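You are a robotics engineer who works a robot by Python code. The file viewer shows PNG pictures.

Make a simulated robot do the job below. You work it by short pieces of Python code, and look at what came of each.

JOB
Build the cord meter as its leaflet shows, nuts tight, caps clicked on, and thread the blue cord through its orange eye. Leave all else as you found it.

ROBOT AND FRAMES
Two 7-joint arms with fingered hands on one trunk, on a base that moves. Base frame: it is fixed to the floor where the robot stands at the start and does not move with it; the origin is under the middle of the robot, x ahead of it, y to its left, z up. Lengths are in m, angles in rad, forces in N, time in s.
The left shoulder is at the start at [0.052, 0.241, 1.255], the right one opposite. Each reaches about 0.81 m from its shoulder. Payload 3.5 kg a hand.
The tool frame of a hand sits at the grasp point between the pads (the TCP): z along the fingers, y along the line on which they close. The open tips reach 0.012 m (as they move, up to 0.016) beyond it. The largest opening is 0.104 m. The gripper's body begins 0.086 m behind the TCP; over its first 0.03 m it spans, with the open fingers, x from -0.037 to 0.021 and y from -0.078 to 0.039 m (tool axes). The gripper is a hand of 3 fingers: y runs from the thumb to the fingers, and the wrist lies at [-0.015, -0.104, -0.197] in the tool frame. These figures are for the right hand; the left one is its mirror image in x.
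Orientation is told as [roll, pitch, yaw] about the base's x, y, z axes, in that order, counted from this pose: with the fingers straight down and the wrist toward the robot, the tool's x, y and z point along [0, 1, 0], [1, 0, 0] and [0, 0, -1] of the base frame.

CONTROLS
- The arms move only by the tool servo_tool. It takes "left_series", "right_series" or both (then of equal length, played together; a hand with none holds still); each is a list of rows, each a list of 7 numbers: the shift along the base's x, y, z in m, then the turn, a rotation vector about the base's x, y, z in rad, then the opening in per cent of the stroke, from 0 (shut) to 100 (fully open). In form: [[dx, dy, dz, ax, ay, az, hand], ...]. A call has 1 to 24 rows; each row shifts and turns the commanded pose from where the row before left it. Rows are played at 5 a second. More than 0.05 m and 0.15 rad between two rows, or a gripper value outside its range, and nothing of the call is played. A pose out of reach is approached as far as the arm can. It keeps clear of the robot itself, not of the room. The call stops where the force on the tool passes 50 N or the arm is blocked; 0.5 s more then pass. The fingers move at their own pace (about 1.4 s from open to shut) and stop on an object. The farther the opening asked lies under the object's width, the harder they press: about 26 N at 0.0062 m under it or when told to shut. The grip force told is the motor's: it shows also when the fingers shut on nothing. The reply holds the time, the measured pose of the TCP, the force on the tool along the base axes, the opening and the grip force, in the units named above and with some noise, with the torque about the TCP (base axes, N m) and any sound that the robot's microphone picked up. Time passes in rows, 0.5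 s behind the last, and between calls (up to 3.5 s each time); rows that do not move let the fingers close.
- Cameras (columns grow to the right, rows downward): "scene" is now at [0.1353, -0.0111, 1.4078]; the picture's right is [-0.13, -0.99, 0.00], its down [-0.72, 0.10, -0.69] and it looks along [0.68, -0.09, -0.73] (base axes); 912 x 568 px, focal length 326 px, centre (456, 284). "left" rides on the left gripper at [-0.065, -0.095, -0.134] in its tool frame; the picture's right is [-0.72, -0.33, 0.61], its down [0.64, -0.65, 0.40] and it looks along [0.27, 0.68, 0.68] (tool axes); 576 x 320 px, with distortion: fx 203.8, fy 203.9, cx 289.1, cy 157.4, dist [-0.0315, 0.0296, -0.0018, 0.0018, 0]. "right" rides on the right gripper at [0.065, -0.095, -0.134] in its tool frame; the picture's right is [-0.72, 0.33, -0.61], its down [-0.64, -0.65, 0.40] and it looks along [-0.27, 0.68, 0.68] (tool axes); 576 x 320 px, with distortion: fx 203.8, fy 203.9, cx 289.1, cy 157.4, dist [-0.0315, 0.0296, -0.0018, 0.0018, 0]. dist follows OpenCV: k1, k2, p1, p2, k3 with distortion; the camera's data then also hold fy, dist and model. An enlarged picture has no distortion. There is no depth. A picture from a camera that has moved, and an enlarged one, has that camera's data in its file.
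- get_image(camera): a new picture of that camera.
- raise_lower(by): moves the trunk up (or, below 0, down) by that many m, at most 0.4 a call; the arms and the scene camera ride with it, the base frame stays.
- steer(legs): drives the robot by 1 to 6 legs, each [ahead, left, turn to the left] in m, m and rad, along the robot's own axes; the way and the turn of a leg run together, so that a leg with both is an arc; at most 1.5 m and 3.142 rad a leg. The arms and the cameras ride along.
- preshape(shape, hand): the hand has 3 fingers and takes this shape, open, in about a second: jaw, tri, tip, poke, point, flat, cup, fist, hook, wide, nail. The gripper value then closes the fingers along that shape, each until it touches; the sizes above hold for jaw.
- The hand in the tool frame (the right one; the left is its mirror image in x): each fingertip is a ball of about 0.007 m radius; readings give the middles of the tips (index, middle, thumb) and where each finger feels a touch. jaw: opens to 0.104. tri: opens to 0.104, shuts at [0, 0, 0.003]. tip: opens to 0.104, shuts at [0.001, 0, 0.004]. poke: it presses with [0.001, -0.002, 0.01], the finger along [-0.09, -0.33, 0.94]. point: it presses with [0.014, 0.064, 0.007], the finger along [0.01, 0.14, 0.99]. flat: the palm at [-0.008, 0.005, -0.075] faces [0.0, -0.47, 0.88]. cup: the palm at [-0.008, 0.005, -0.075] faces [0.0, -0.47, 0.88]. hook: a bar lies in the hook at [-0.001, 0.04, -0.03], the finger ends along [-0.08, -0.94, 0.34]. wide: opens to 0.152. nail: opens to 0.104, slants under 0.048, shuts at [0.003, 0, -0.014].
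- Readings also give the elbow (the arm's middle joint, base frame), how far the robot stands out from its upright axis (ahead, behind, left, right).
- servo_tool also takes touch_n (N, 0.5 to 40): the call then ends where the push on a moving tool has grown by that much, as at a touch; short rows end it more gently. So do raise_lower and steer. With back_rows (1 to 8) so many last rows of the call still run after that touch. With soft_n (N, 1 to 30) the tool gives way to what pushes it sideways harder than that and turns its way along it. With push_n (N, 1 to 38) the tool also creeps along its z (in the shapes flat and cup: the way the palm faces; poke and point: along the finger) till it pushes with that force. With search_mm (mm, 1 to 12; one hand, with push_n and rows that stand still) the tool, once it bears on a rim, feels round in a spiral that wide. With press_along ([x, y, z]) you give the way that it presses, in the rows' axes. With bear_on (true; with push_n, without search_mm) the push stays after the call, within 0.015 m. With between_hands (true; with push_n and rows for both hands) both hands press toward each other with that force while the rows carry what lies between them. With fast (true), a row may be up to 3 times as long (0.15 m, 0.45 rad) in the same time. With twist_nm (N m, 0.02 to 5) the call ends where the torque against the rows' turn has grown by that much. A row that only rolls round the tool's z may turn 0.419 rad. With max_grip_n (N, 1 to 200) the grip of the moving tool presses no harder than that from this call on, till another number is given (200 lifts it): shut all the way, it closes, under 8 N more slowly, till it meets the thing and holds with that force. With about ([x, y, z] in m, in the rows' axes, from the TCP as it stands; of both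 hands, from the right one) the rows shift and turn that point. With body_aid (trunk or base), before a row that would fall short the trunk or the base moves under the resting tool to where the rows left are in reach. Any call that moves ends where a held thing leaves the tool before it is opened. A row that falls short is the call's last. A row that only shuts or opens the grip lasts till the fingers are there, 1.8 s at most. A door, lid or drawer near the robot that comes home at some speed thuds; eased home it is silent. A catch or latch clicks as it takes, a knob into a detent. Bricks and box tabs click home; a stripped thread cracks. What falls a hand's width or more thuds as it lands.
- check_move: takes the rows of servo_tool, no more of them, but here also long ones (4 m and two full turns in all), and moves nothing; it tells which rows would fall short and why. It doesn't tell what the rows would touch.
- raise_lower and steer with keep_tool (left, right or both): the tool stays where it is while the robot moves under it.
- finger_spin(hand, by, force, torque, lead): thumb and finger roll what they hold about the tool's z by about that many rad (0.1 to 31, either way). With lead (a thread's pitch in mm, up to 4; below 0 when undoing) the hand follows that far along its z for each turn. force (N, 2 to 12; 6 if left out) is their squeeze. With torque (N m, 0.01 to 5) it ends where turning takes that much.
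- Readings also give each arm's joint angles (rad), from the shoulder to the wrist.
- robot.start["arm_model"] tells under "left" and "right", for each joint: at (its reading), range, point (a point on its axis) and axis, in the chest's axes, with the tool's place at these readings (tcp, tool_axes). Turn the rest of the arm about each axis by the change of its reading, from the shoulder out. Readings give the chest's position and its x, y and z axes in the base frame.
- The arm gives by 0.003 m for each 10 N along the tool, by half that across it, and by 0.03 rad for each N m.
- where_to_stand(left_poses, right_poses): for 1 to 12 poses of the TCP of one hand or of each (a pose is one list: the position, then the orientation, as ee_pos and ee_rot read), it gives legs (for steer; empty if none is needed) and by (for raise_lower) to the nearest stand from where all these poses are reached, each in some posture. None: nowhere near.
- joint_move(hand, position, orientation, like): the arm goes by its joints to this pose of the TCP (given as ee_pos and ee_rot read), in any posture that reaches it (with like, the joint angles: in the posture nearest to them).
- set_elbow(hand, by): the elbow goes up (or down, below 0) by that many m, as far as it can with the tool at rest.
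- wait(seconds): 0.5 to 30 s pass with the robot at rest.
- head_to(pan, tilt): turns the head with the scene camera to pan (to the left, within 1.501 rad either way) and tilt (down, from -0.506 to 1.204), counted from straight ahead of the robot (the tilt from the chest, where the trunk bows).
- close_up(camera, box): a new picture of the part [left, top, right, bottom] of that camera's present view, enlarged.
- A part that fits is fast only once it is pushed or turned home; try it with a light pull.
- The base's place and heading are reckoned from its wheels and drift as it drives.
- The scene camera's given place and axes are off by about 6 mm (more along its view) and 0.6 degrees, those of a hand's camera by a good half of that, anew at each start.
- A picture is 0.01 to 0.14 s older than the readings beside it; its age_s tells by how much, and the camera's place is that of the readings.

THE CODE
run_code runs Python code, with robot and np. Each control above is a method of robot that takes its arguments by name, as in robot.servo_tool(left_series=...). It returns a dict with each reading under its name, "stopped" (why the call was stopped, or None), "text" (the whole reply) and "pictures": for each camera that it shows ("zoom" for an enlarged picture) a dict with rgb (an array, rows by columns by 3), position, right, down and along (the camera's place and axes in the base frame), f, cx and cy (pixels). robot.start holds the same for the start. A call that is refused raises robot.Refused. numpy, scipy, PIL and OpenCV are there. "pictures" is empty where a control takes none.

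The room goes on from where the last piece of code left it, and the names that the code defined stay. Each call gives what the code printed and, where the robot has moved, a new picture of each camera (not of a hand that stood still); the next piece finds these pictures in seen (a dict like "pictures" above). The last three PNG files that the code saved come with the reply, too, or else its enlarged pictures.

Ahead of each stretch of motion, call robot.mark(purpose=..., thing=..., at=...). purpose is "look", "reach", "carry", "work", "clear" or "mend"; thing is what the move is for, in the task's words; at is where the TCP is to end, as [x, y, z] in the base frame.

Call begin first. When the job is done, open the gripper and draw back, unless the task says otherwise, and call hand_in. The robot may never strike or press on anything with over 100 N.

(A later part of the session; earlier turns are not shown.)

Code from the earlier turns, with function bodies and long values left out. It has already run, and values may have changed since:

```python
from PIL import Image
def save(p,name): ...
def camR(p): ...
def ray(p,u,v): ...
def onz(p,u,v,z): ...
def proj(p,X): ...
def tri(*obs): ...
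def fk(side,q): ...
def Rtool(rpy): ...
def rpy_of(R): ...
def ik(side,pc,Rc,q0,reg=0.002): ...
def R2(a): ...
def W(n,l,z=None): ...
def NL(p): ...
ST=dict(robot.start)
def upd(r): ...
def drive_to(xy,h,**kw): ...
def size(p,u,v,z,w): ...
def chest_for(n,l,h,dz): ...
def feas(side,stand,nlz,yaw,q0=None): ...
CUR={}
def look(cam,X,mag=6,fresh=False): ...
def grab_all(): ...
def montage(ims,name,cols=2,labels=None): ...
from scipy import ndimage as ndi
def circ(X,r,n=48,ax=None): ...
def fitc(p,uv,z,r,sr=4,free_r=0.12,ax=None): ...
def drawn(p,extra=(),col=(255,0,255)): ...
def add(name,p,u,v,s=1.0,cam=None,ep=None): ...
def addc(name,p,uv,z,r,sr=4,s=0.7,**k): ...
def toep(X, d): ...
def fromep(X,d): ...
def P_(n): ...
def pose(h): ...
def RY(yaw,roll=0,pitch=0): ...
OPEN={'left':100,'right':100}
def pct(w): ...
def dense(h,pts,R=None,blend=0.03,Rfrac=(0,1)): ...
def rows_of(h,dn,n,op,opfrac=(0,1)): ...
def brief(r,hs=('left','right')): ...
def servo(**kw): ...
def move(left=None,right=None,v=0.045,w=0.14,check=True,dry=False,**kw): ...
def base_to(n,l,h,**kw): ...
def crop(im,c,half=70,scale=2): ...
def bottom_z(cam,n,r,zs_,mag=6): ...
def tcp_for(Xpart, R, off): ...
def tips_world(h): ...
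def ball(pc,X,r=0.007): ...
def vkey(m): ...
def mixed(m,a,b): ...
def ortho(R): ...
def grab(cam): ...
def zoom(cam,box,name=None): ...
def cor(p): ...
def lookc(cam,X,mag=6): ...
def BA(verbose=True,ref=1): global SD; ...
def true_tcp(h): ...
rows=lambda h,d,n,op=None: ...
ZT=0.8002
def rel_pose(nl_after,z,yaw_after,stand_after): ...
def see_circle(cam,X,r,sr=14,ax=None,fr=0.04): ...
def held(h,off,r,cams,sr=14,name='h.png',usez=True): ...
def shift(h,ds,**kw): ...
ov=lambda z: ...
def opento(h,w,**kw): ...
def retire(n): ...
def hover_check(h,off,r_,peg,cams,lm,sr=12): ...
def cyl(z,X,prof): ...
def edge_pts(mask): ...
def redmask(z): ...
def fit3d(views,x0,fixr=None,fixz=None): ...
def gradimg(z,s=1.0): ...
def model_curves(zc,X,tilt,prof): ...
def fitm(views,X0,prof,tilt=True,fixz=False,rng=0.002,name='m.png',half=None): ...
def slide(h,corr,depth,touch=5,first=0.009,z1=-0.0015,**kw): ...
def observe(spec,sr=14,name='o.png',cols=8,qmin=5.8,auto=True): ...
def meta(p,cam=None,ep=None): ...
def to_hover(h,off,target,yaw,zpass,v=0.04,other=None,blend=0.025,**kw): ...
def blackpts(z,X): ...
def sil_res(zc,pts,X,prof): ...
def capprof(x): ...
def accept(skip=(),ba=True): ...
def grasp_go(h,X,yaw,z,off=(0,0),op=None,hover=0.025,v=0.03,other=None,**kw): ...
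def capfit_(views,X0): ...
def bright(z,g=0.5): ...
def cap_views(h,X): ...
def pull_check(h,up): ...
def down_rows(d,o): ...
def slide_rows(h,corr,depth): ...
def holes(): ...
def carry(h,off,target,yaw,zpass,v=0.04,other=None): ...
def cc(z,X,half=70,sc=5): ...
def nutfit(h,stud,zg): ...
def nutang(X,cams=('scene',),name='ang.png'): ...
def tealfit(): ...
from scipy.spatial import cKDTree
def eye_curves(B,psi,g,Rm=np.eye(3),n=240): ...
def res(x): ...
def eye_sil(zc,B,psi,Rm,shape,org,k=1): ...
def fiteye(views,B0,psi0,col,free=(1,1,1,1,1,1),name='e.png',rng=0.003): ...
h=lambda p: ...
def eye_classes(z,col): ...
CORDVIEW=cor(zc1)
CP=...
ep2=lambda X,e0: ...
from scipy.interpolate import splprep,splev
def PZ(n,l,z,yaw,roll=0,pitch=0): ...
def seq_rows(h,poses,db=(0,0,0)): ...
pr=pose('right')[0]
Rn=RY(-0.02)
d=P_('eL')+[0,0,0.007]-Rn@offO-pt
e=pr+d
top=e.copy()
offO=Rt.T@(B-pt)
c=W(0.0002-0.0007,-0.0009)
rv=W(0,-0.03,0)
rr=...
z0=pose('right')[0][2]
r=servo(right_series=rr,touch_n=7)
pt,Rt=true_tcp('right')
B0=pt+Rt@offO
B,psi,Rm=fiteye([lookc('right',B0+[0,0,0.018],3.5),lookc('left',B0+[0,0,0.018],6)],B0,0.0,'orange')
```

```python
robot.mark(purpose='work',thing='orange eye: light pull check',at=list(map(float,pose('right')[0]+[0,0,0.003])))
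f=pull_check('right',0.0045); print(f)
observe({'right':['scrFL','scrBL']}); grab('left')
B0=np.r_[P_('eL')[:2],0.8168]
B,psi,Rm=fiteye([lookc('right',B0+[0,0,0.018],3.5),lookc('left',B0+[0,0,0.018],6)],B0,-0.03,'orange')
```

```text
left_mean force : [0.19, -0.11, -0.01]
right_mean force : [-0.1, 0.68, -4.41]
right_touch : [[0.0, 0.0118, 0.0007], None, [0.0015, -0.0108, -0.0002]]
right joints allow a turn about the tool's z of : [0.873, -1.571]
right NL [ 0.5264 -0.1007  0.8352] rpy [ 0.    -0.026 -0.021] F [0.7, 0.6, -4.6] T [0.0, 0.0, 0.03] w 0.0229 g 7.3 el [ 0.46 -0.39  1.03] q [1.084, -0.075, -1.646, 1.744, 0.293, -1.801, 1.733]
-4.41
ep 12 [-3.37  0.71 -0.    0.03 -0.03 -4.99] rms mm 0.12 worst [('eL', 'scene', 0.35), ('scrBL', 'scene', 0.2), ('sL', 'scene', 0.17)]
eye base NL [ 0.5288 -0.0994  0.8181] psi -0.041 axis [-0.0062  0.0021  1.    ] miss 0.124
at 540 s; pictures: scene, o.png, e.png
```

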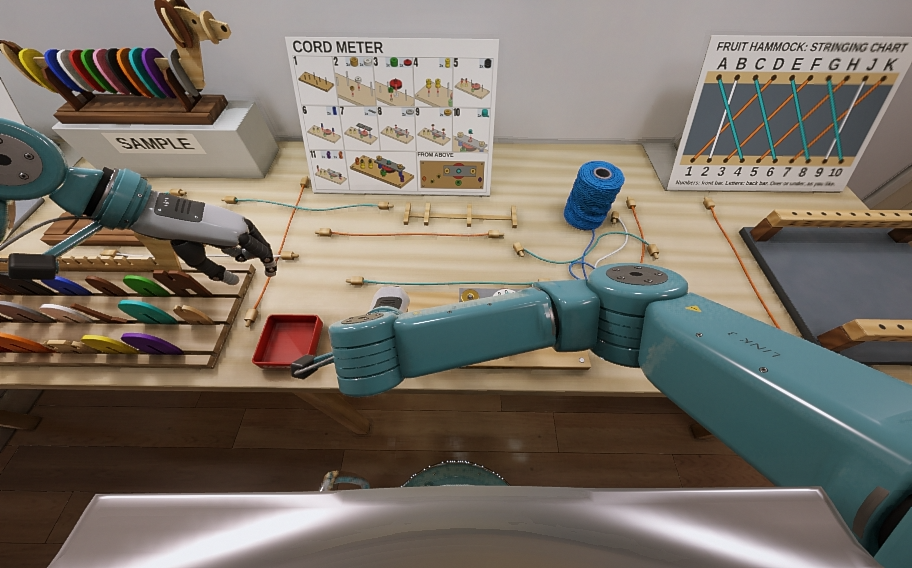

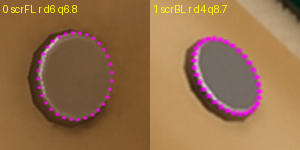

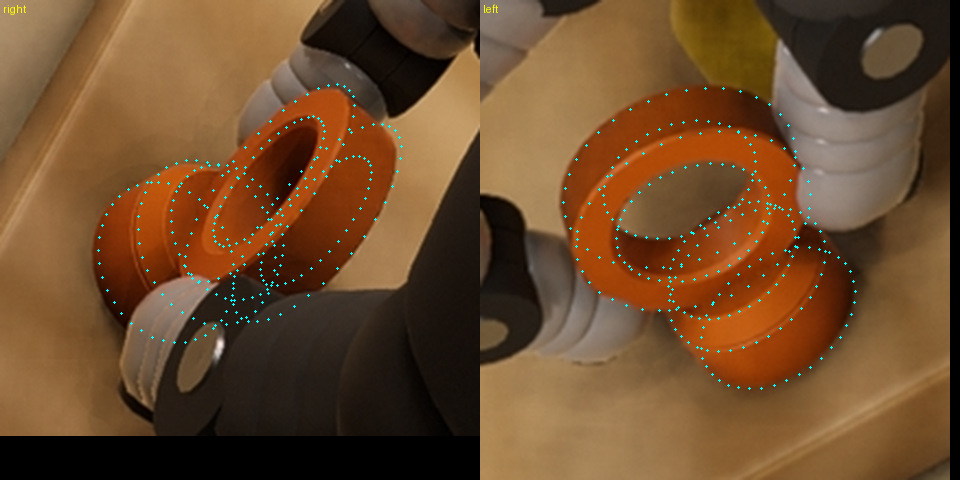

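```python
robot.mark(purpose='clear',thing='orange eye',at=list(map(float,P_('eL')+[0,0,0.1])))
r=servo(right_series=[[0,0,-0.002,0,0,0,0],[0,0,0,0,0,0,pct(0.04)]])
Cw=np.array([ep2(onz(CORDVIEW,u,v,0.802),9) for u,v in CP]); tipc=Cw[-1]; u_=(Cw[-1]-Cw[-2]); u_[2]=0; u_/=np.linalg.norm(u_)
un=NL(u_); yawc=np.arctan2(-un[0],un[1])%(2*np.pi); gp=tipc-0.034*u_; print(NL(tipc),yawc,NL(gp))
robot.mark(purpose='reach',thing='free end of the blue cord',at=list(map(float,gp+[0,0,0.01])))
pr=pose('right')[0]
# path rows: rotate counter-clockwise by ~2.7 rad
move(right=dict(pts=[pr+[0,0,0.10],W(0.57,-0.45,0.94),gp+[0,0,0.09],gp+[0,0,0.035]],R=RY(yawc),op=pct(0.022),Rfrac=(0.1,0.9),opfrac=(0.3,0.9),blend=0.035),dry=True,v=0.048,w=0.148)
```

```text
[ 0.5602 -0.6528  0.8021] 2.68238812362185 [ 0.5752 -0.6224  0.8021]
30 rows
at 542 s; pictures: scene, right
```

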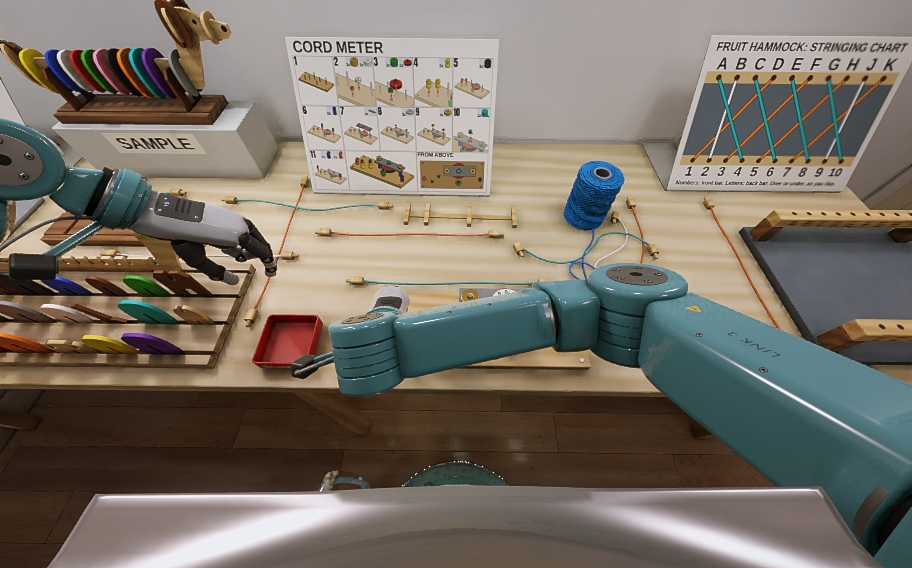

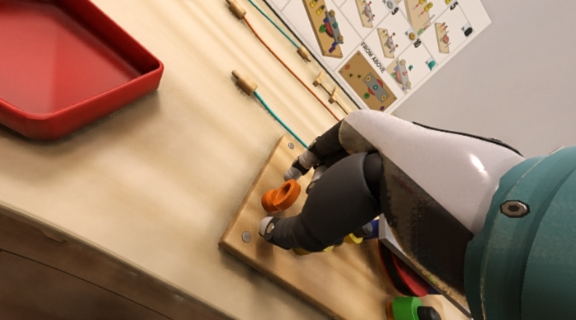

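```python
def flow(h,pts,R,n=24,i0=2,i1=22,op=None,opfrac=(0,1),blend=0.035,rv=None):
    dn=dense(h,pts,R,blend); rr=np.array(rows_of(h,dn,n,op,opfrac)); rv=dn[2] if rv is None else rv
    w=np.zeros(n); w[i0:i1]=1; w[i0]=w[i1-1]=0.6; w/=w.sum(); rr[:,3:6]=np.outer(w,rv)
    print('max step',np.linalg.norm(rr[:,:3],axis=1).max().round(3),np.linalg.norm(rr[:,3:6],axis=1).max().round(3))
    return rr.tolist()
rr=flow('right',[pr+[0,0,0.10],W(0.57,-0.45,0.94),gp+[0,0,0.09],gp+[0,0,0.035]],RY(yawc),i0=3,i1=23,op=pct(0.022),opfrac=(0.3,0.9))
c=robot.check_move(right_series=rr)['text']; print(c)
if 'every row is in reach' in c:
    r=servo(right_series=rr); brief(r,['right'])
    observe({'scene':['scrFL','scrFR','scrBL','sL','sR'],'left':['scrFL','scrBL'],'right':['scrFR','sR','sL']})
    retire('eL'); B0=np.r_[P_('eL_0')[:2],0.8168]
    EB,Epsi,Rm=fiteye([lookc('scene',B0+[0,0,0.018],6),lookc('left',B0+[0,0,0.018],6)],B0,-0.03,'orange')
    zr=lookc('right',gp,3); zs=lookc('scene',gp,6); montage([zr,zs],'a.png',2)
```

```text
max step 0.035 0.141
every row is in reach
right fingertips at the last pose, as now bent (base frame): [[0.665, -0.485, 0.833], [0.697, -0.484, 0.885], [0.718, -0.499, 0.834]]
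right joints allow a turn about the tool's z of : [2.094, -0.698]
right NL [ 0.5765 -0.6227  0.8362] rpy [ 0.002 -0.007  2.68 ] F [-0.3, 0.1, -0.1] T [-0.06, 0.02, 0.01] w 0.0194 g 0.1 el [ 0.41 -0.66  1.13] q [1.377, 0.92, -1.609, 1.049, 1.902, -1.766, -2.571]
ep 12 [-3.26  0.68  0.01  0.04 -0.03 -5.11] rms mm 0.11 worst [('eL', 'scene', 0.35), ('scrBL', 'scene', 0.2), ('sL', 'scene', 0.17)]
eye base NL [ 0.5288 -0.0994  0.8165] psi 0.006 axis [-0.0211 -0.0184  0.9996] miss 0.136
at 547 s; pictures: scene, right, o.png, e.png, a.png
```

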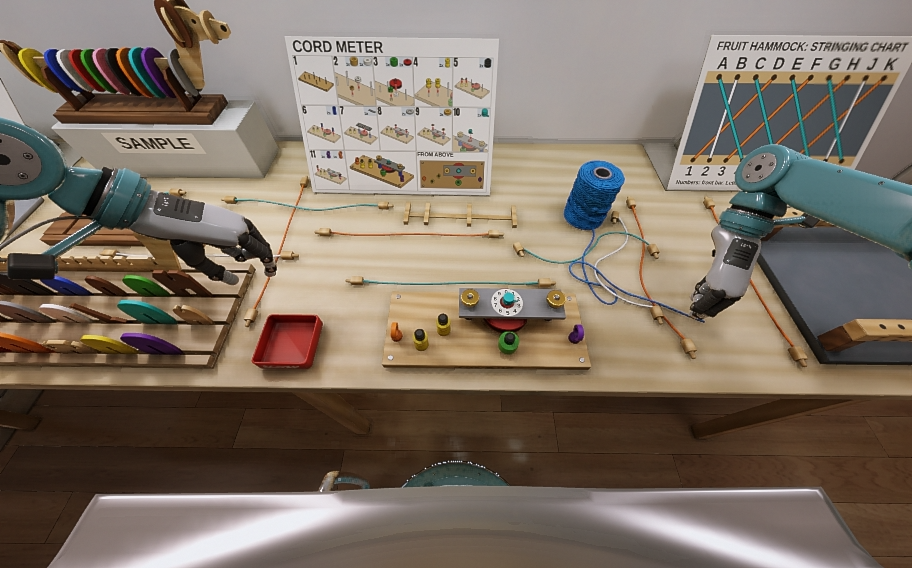

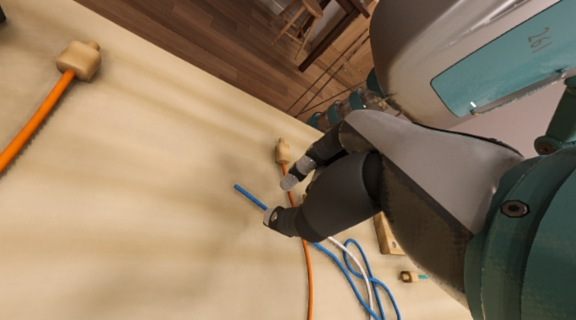

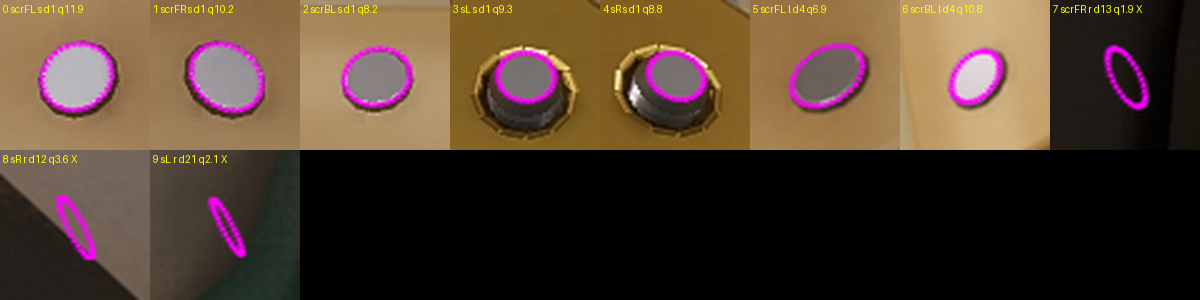

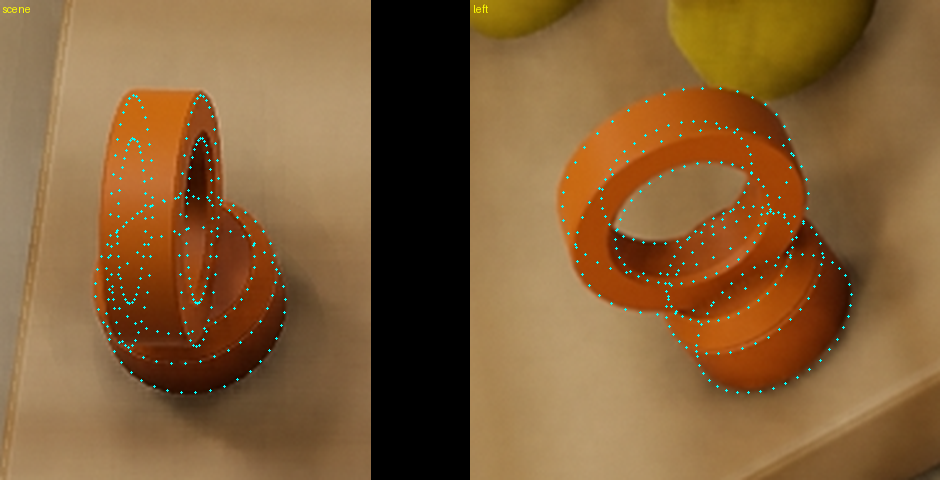

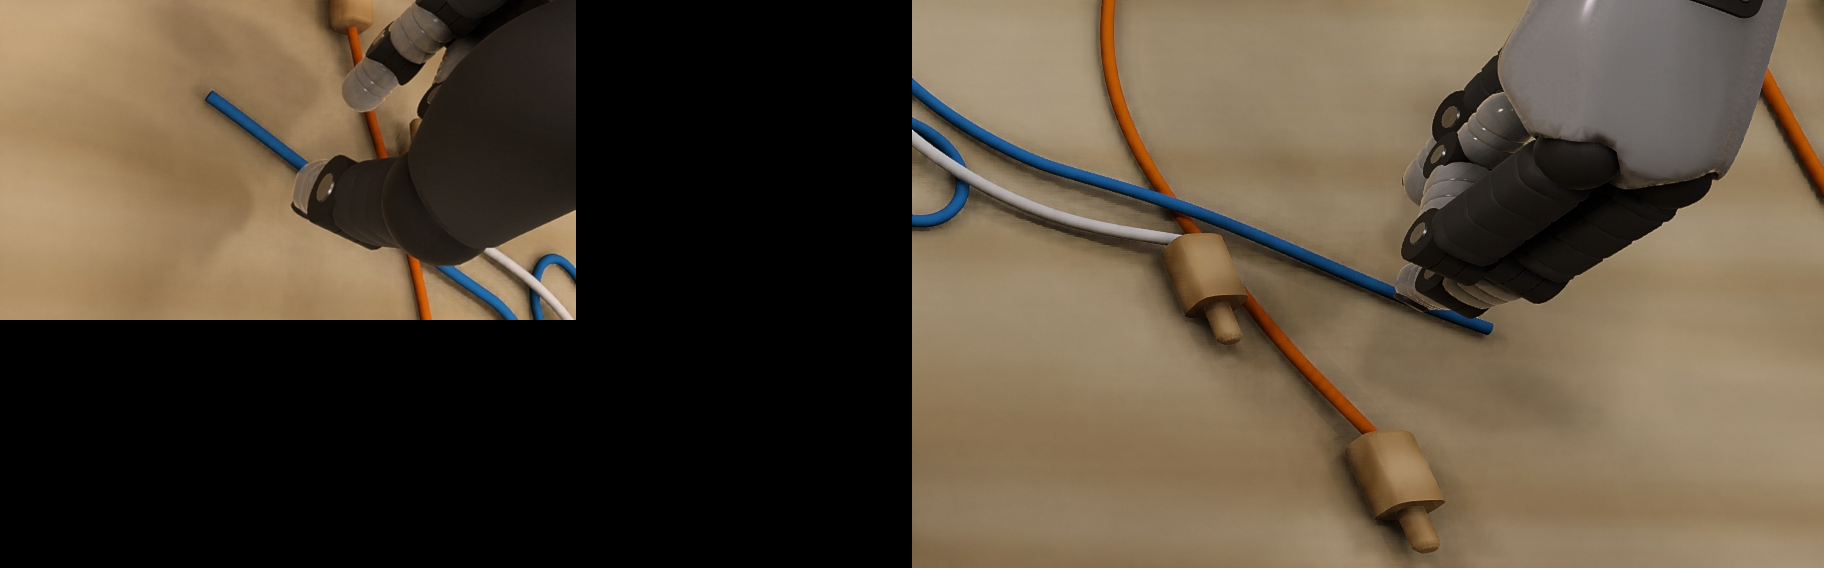

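```python
def blue_mask(z):
    im=ndi.gaussian_filter(np.asarray(z['rgb']).astype(float),(0.5,0.5,0)); R_,G_,B_=im[...,0],im[...,1],im[...,2]
    return (B_>R_*1.35+6)&(B_>G_*1.12)
zrc,zsc=cor(zr),cor(zs)
T1=onz(zrc,208,96,0.802); A1=onz(zrc,300,163,0.802); T2=onz(zsc,580,329,0.802); A2=onz(zsc,478,290,0.802)
print(NL(T1),NL(A1),NL(T2),NL(A2)); X,e=tri((zrc,208,96),(zsc,580,329)); print(NL(X),e)
m=blue_mask(zr); dt=ndi.distance_transform_edt(m); print('dia',2*dt[100:160,215:295].max()*np.dot(T1-zrc['position'],zrc['along'])/zr['f'])
pt,Rt=true_tcp('right'); print(NL(pt),Rt.T@(T1-pt),Rt.T@(A1-pt)); print(ST['right_fingertips'])
```

```text
[ 0.56   -0.6525  0.802 ] [ 0.5762 -0.6182  0.802 ] [ 0.5597 -0.6541  0.802 ] [ 0.5732 -0.6284  0.802 ]
[ 0.5598 -0.6531  0.8027] [0.0006, 0.0006]
dia 0.003964084039969188
[ 0.5764 -0.6225  0.8369] [0.0341 0.0011 0.035 ] [-0.0038  0.0019  0.0349]
[[0.0007, 0.0184, 0.0037], [-0.0081, -0.0045, -0.0469], [0.0009, -0.0195, 0.0023]]
at 547 s; pictures: none, as the robot has not moved
```

```python
d=Rt@np.array([0.001,0.0021,0]); o=OPEN['right']
rr=[[d[0],d[1],-0.008,0,0,0,o],[0,0,-0.008,0,0,0,o],[0,0,-0.004,0,0,0,o]]+rows('right',[0,0,-0.008],5)
r=servo(right_series=rr,touch_n=2.5); brief(r,['right']); print(r['right_fingertips'])
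grab('right'); grab('scene'); print(NL(true_tcp('right')[0]))
montage([lookc('right',gp,5),lookc('scene',gp,6)],'a.png',2)
```

```text
STOPPED: stopped in row 8 (right hand): the force on the tool changed by as much as was asked; the commanded pose now lies on the row's line, as far along as the tool got
right joints allow a turn about the tool's z of : [2.094, -0.698]
stopped in row 8 (right hand) : the force on the tool changed by as much as was asked; the commanded pose now lies on the row's line, as far along as the tool got
right NL [ 0.5738 -0.6221  0.8124] rpy [ 0.003 -0.003  2.689] F [-0.8, -0.1, -0.4] T [0.01, -0.01, 0.0] w 0.0225 g 0.0 el [ 0.42 -0.66  1.12] q [1.328, 0.89, -1.606, 1.004, 1.885, -1.728, -2.608]
[[-0.0009, 0.0181, 0.003], [-0.0081, -0.0045, -0.0469], [0.0009, -0.0195, 0.0023]]
[ 0.5738 -0.6221  0.813 ]
at 549 s; pictures: scene, right, a.png
```

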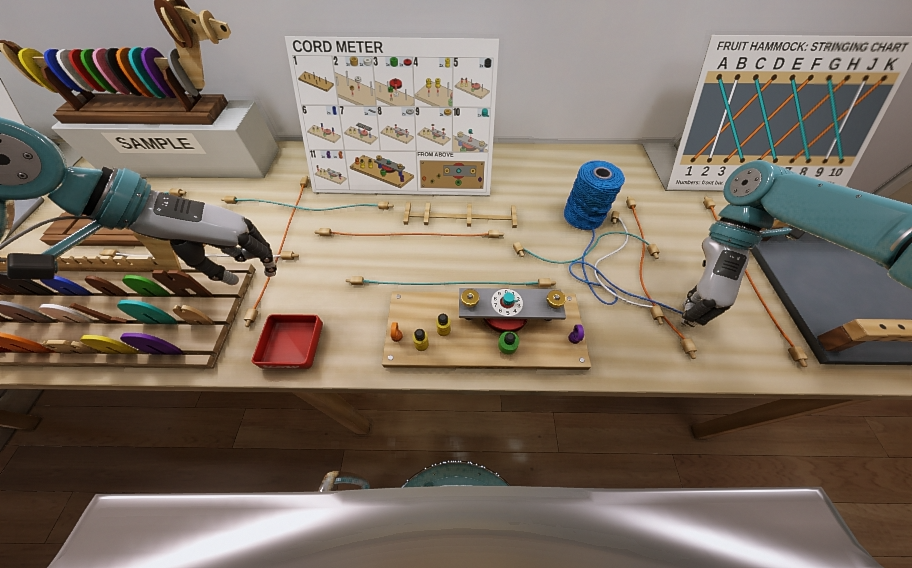

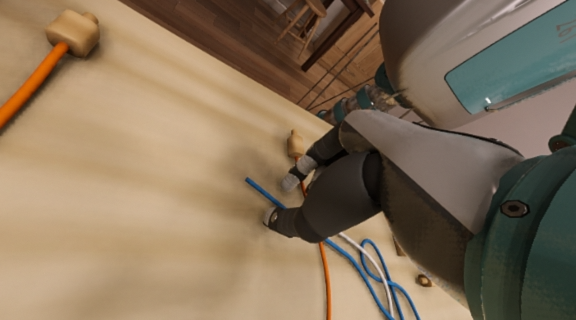

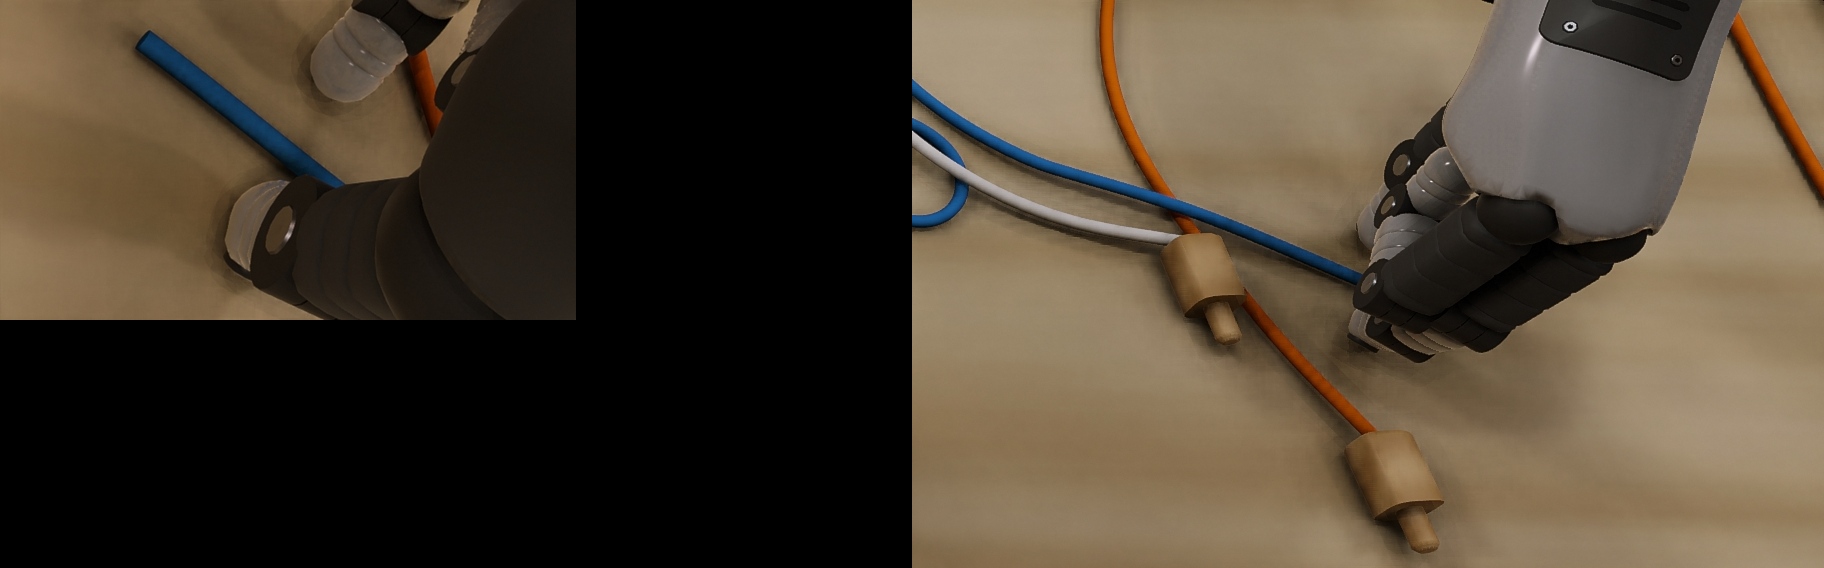

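```python
robot.mark(purpose='reach',thing='free end of the blue cord: pinch',at=list(map(float,pose('right')[0])))
r=servo(right_series=[[0,0,0,0,0,0,OPEN['right']]]*2+[[0,0,0,0,0,0,0]]*2,push_n=4,max_grip_n=12); brief(r,['right']); print(r['right_fingertips'])
grab('right'); grab('scene'); print(NL(true_tcp('right')[0]))
montage([lookc('right',gp,5),lookc('scene',gp,6)],'a.png',2)
```

```text
left_mean force : [0.09, -0.06, 0.11]
right_mean force : [-0.95, 0.21, 4.48]
right_touch : [None, None, [0.0044, -0.0134, 0.0127]]
right joints allow a turn about the tool's z of : [2.094, -0.698]
right NL [ 0.5741 -0.6221  0.8125] rpy [ 0.    -0.008  2.689] F [1.3, -0.7, 5.8] T [-0.06, -0.08, 0.01] w 0.0 g 2.3 el [ 0.42 -0.66  1.12] q [1.326, 0.888, -1.606, 0.998, 1.885, -1.73, -2.611]
[[0.0016, 0.007, 0.0054], [-0.0081, -0.0045, -0.0469], [0.0013, -0.0097, 0.004]]
[ 0.5742 -0.6221  0.8131]
at 551 s; pictures: scene, right, a.png
```

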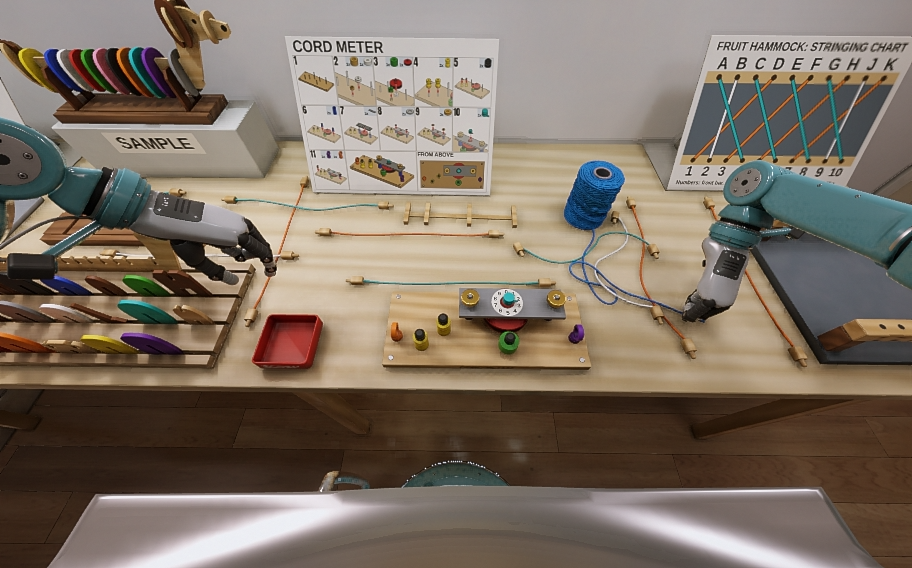

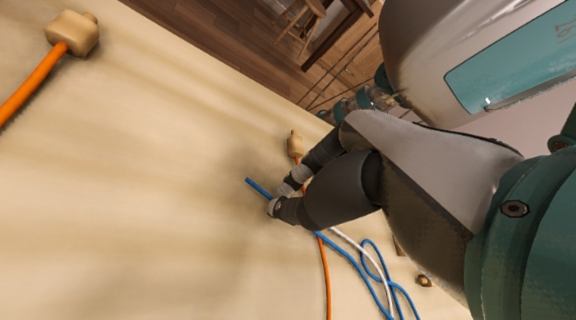

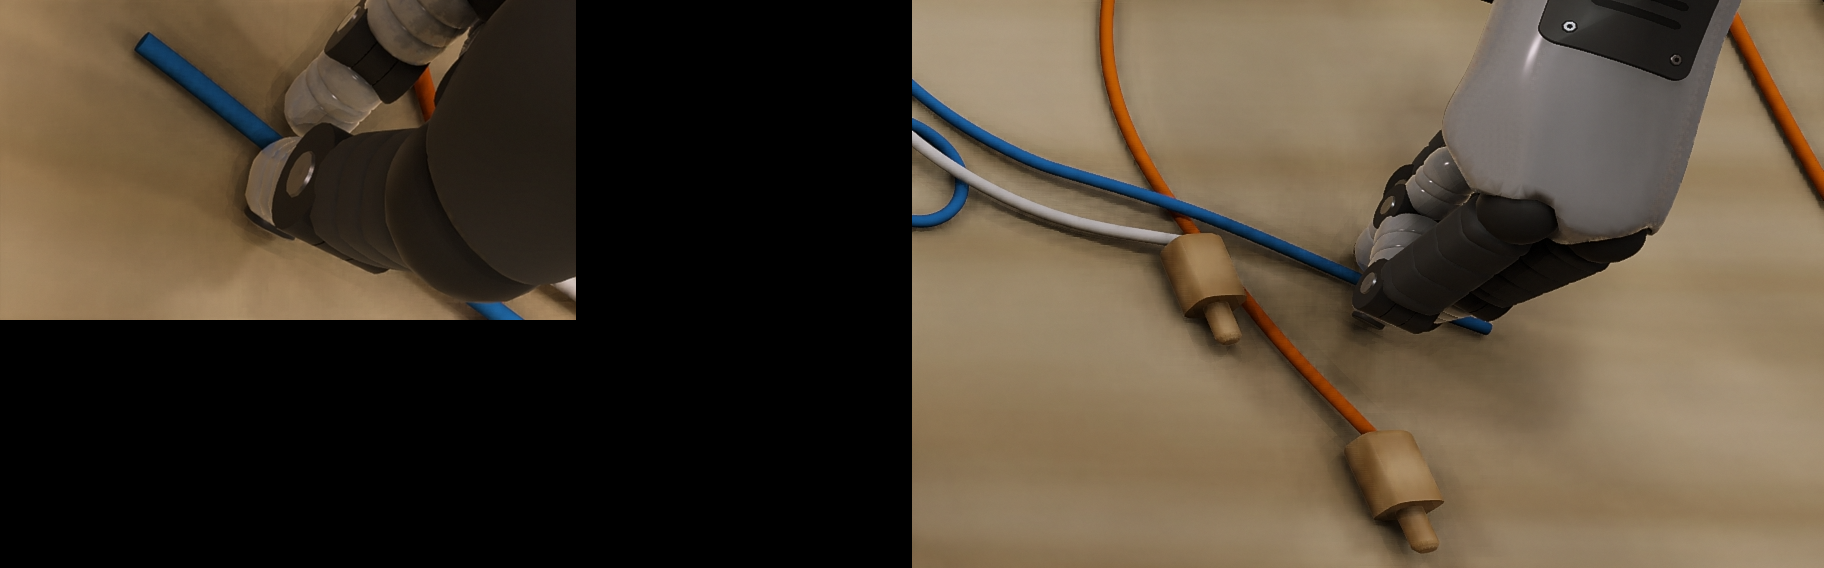

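```python
r=servo(right_series=[[0,0,0,0,0,0,0]]*3,push_n=2,max_grip_n=200); brief(r,['right']); print(r['right_fingertips'])
grab('right'); grab('scene'); print(NL(true_tcp('right')[0]))
montage([lookc('right',gp,6),lookc('scene',gp,6)],'a.png',2)
```

```text
left_mean force : [-0.2, 0.3, 0.1]
right_mean force : [0.35, -0.26, 0.72]
right joints allow a turn about the tool's z of : [2.094, -0.698]
right NL [ 0.5751 -0.6227  0.8116] rpy [ 0.002 -0.008  2.689] F [-0.1, -0.8, 0.0] T [0.02, -0.02, 0.01] w 0.0 g 25.9 el [ 0.42 -0.66  1.12] q [1.326, 0.89, -1.606, 1.002, 1.883, -1.728, -2.609]
[[0.0038, -0.008, 0.0], [-0.0086, -0.0023, -0.0531], [-0.0074, 0.0038, -0.0006]]
[ 0.5742 -0.6226  0.8128]
at 552 s; pictures: scene, a.png
```

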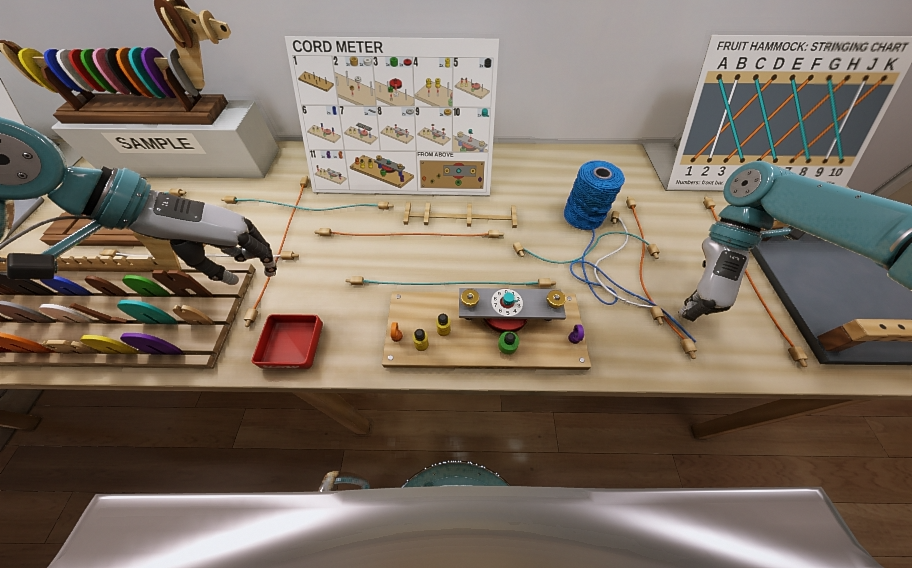

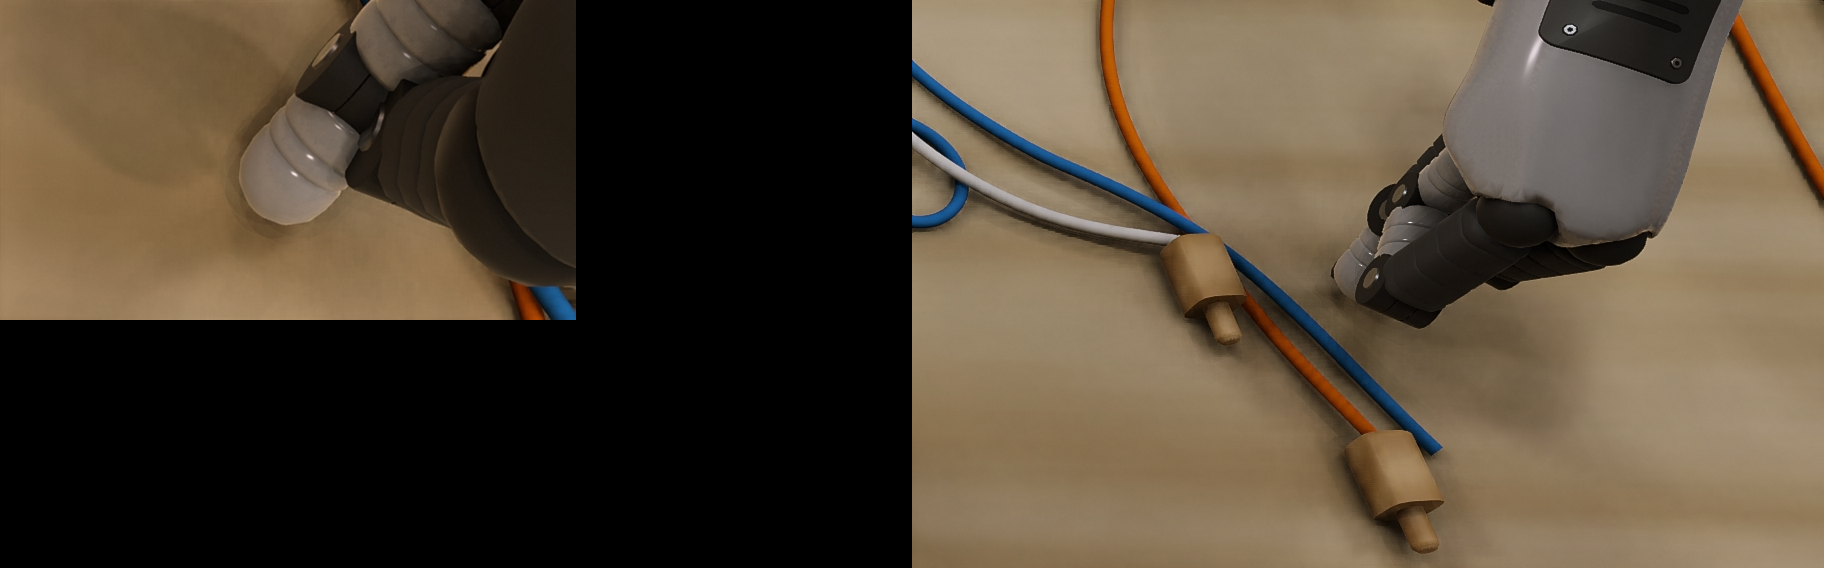

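```python
zs=lookc('scene',gp,6); zsc=cor(zs)
pts=[(525,450),(480,405),(430,353),(380,303),(325,258),(280,225),(220,188),(130,152),(50,105)]
Cn=np.array([onz(zsc,u,v,0.803) for u,v in pts]); s=np.r_[0,np.cumsum(np.linalg.norm(np.diff(Cn,axis=0),axis=1))]
for a_,b_ in zip(s,Cn): print(round(a_,3),NL(b_))
print('orange',[NL(onz(zsc,u,v,0.802))[:2].round(4).tolist() for u,v in[(458,428),(395,360),(340,300),(275,215),(235,170)]])
u_=Cn[1]-Cn[4]; u_/=np.linalg.norm(u_); un=NL(u_); yawc=np.arctan2(-un[0],un[1])%(2*np.pi); print(yawc)
gp=np.array([np.interp(0.05,s,Cn[:,k]) for k in range(3)])
robot.mark(purpose='mend',thing='free end of the blue cord',at=list(map(float,gp+[0,0,0.01])))
pr=pose('right')[0]
r=move(right=dict(pts=[pr+[0,0,0.025],gp+[0,0,0.04]],R=RY(yawc),op=pct(0.02),opfrac=(0.2,0.7),Rfrac=(0.1,1),blend=0.015),w=0.15,max_grip_n=3)
grab('right'); grab('scene')
zr=lookc('right',gp,2.5); zs=lookc('scene',gp,6); Image.fromarray(zr['rgb']).resize((1152,640),Image.LANCZOS).save('a.png'); save(zs,'b.png')
```

```text
0.0 [ 0.5203 -0.6203  0.803 ]
0.016 [ 0.5346 -0.6129  0.803 ]
0.035 [ 0.5516 -0.6046  0.803 ]
0.054 [ 0.5684 -0.5958  0.803 ]
0.073 [ 0.5841 -0.5845  0.803 ]
0.089 [ 0.5959 -0.5746  0.803 ]
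0.108 [ 0.6094 -0.5602  0.803 ]
0.136 [ 0.6229 -0.5358  0.803 ]
0.164 [ 0.641  -0.5151  0.803 ]
orange [[0.5278, -0.6043], [0.5498, -0.594], [0.5701, -0.5847], [0.6, -0.575], [0.6166, -0.5679]]
2.09064473087383
right joints allow a turn about the tool's z of : [1.396, -1.396]
right NL [ 0.5645 -0.5973  0.8412] rpy [0.    0.003 2.089] F [0.4, -0.6, -0.4] T [0.01, 0.02, 0.01] w 0.0215 g 0.0 el [ 0.36 -0.7   1.13] q [1.272, 1.119, -1.477, 1.295, 2.072, -1.492, -2.03]
at 556 s; pictures: scene, right, a.png, b.png
```

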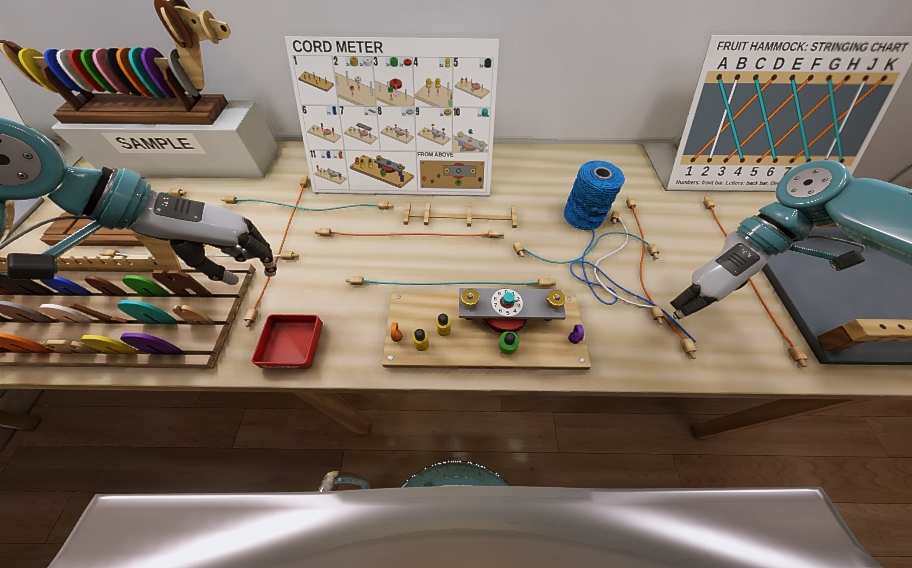

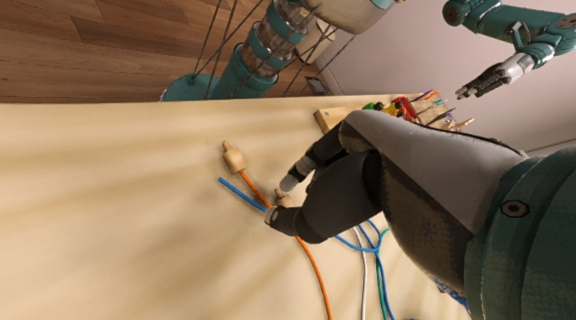

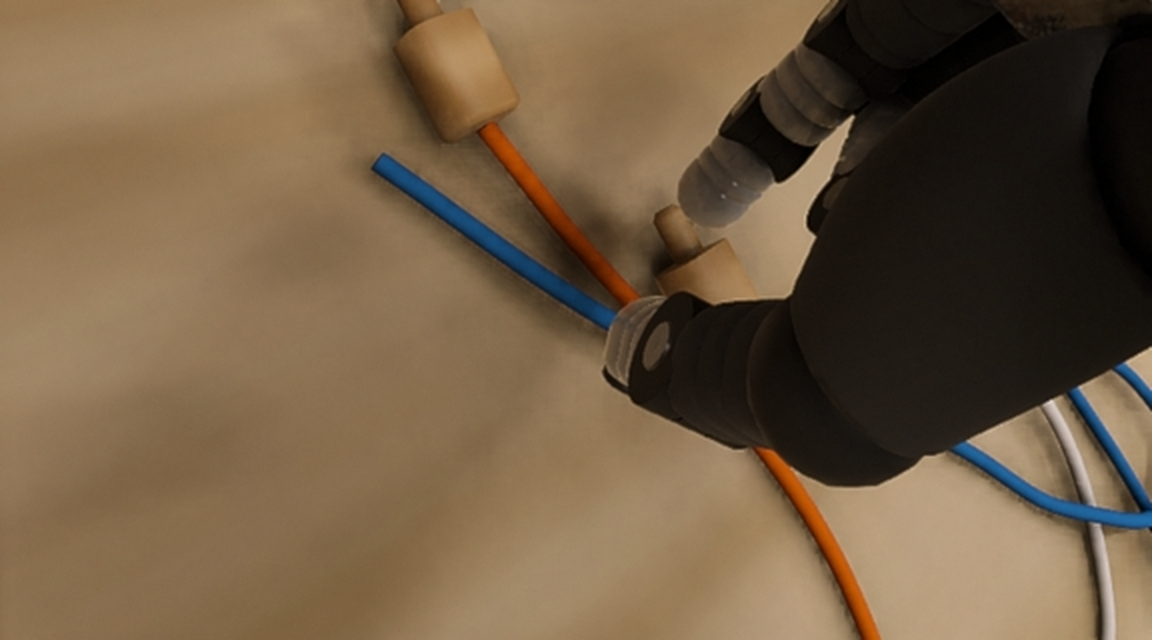

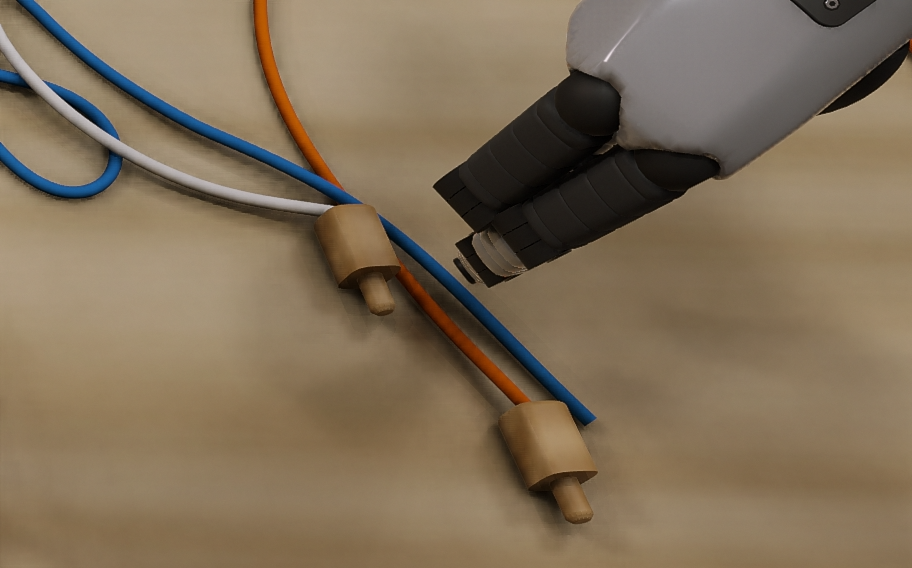

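```python
def centreline(z,p0,p1,mask,n=12,half=9):
    p0,p1=np.array(p0,float),np.array(p1,float); t=(p1-p0)/np.linalg.norm(p1-p0); nr=np.array([-t[1],t[0]]); out=[]
    mf=ndi.gaussian_filter(mask.astype(float),0.7); ss=np.arange(-half,half+.01,0.25)
    for f in np.linspace(0,1,n):
        c=p0+(p1-p0)*f; P=c+np.outer(ss,nr); w=ndi.map_coordinates(mf,[P[:,1],P[:,0]],order=1)
        if w.sum()>2: out.append(c+nr*(w*ss).sum()/w.sum())
    return np.array(out)
def match(z1,L1,z2,L2,zr=(0.795,0.83)):
    out=[]; tck,_=splprep(L2.T,s=len(L2)*0.1,k=min(3,len(L2)-1)); D=np.array(splev(np.linspace(-0.1,1.1,800),tck)).T; T=cKDTree(D)
    for u,v in L1:
        zz=np.arange(zr[0],zr[1],0.0001); P=np.array([onz(z1,u,v,q) for q in zz]); dd=T.query(proj(z2,P))[0]; out.append(P[np.argmin(dd)])
    return np.array(out)
def or_mask(z):
    im=ndi.gaussian_filter(np.asarray(z['rgb']).astype(float),(0.5,0.5,0)); return (im[...,0]>im[...,1]*1.7)&(im[...,0]>60)
zrc,zsc=cor(zr),cor(zs)
LB1=centreline(zr,(192,82),(300,158),blue_mask(zr),n=10); LB2=np.vstack([centreline(zs,(588,417),(470,300),blue_mask(zs),n=8,half=11),centreline(zs,(455,286),(395,233),blue_mask(zs),n=4,half=11)])
PB=match(zrc,LB1,zsc,LB2); print(np.array([NL(p) for p in PB]).round(4))
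LO1=centreline(zr,(247,68),(312,146),or_mask(zr),n=7); LO2=centreline(zs,(520,398),(408,277),or_mask(zs),n=8,half=11)
PO=match(zrc,LO1,zsc,LO2); print(np.array([NL(p) for p in PO]).round(4))
print('tip',NL(tri((zrc,190,81),(zsc,591,421))[0]),tri((zrc,190,81),(zsc,591,421))[1])
print('edge',[NL(onz(cor(CUR['right']),u,v,ZT))[:2].round(4) for u,v in[(10,104),(150,102),(300,97)]],[NL(onz(cor(CUR['scene']),u,v,ZT))[:2].round(4) for u,v in[(600,389),(750,392)]])
```

```text
[[ 0.5222 -0.6202  0.802 ]
 [ 0.5268 -0.6174  0.8021]
 [ 0.5316 -0.6146  0.8023]
 [ 0.5364 -0.6118  0.8025]
 [ 0.5414 -0.609   0.8027]
 [ 0.5464 -0.6062  0.8029]
 [ 0.5514 -0.6033  0.8033]
 [ 0.5564 -0.6002  0.8037]
 [ 0.5615 -0.597   0.8041]
 [ 0.5666 -0.5938  0.8046]]
[[ 0.5255 -0.5994  0.8069]
 [ 0.5319 -0.5971  0.8057]
 [ 0.5384 -0.5947  0.8046]
 [ 0.545  -0.5923  0.8037]
 [ 0.5516 -0.5896  0.8034]
 [ 0.5583 -0.5873  0.8029]
 [ 0.5652 -0.585   0.8025]]
tip [ 0.521  -0.6209  0.8021] [0.0005, 0.0005]
edge [array([ 0.4339, -0.7183]), array([ 0.4347, -0.6477]), array([ 0.4389, -0.429 ])] [array([ 0.4414, -0.4338]), array([ 0.4346, -0.6747])]
at 556 s; pictures: none, as the robot has not moved
```

```python
grab('right'); pt,Rt=true_tcp('right'); pr=pose('right')[0]
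bp=W(0.5455,-0.6067,0.8029); yv=Rt[:,1].copy(); yv[2]=0
idx=bp+0.0062*yv; tg=idx-0.0148*yv; tg[2]=0.8131; d=tg-pt; print(NL(tg),NL(d))
o=pct(0.014)
rr=[[d[0]*0.6,d[1]*0.6,d[2]*0.25,0,0,0,o],[d[0]*0.4,d[1]*0.4,d[2]*0.3,0,0,0,o],[0,0,d[2]*0.25,0,0,0,o],[0,0,d[2]*0.13,0,0,0,o],[0,0,d[2]*0.07,0,0,0,o]]
r=servo(right_series=rr,touch_n=3); brief(r,['right']); print(r['right_fingertips'])
grab('right'); grab('scene'); pt,Rt=true_tcp('right')
montage([lookc('right',pt,4),lookc('scene',pt,6)],'a.png',2)
```

```text
[ 0.5498 -0.6142  0.8131] [-0.014  -0.0174 -0.0295]
right joints allow a turn about the tool's z of : [1.396, -1.396]
right NL [ 0.5494 -0.6142  0.8143] rpy [0.    0.001 2.091] F [0.7, 0.1, 0.5] T [0.01, 0.03, -0.01] w 0.0134 g 0.1 el [ 0.36 -0.7   1.13] q [1.237, 1.126, -1.538, 1.241, 2.096, -1.445, -2.133]
[[0.0008, 0.0139, 0.0038], [-0.0088, -0.0041, -0.0464], [0.0004, -0.0144, 0.0035]]
at 558 s; pictures: scene, right, a.png
```

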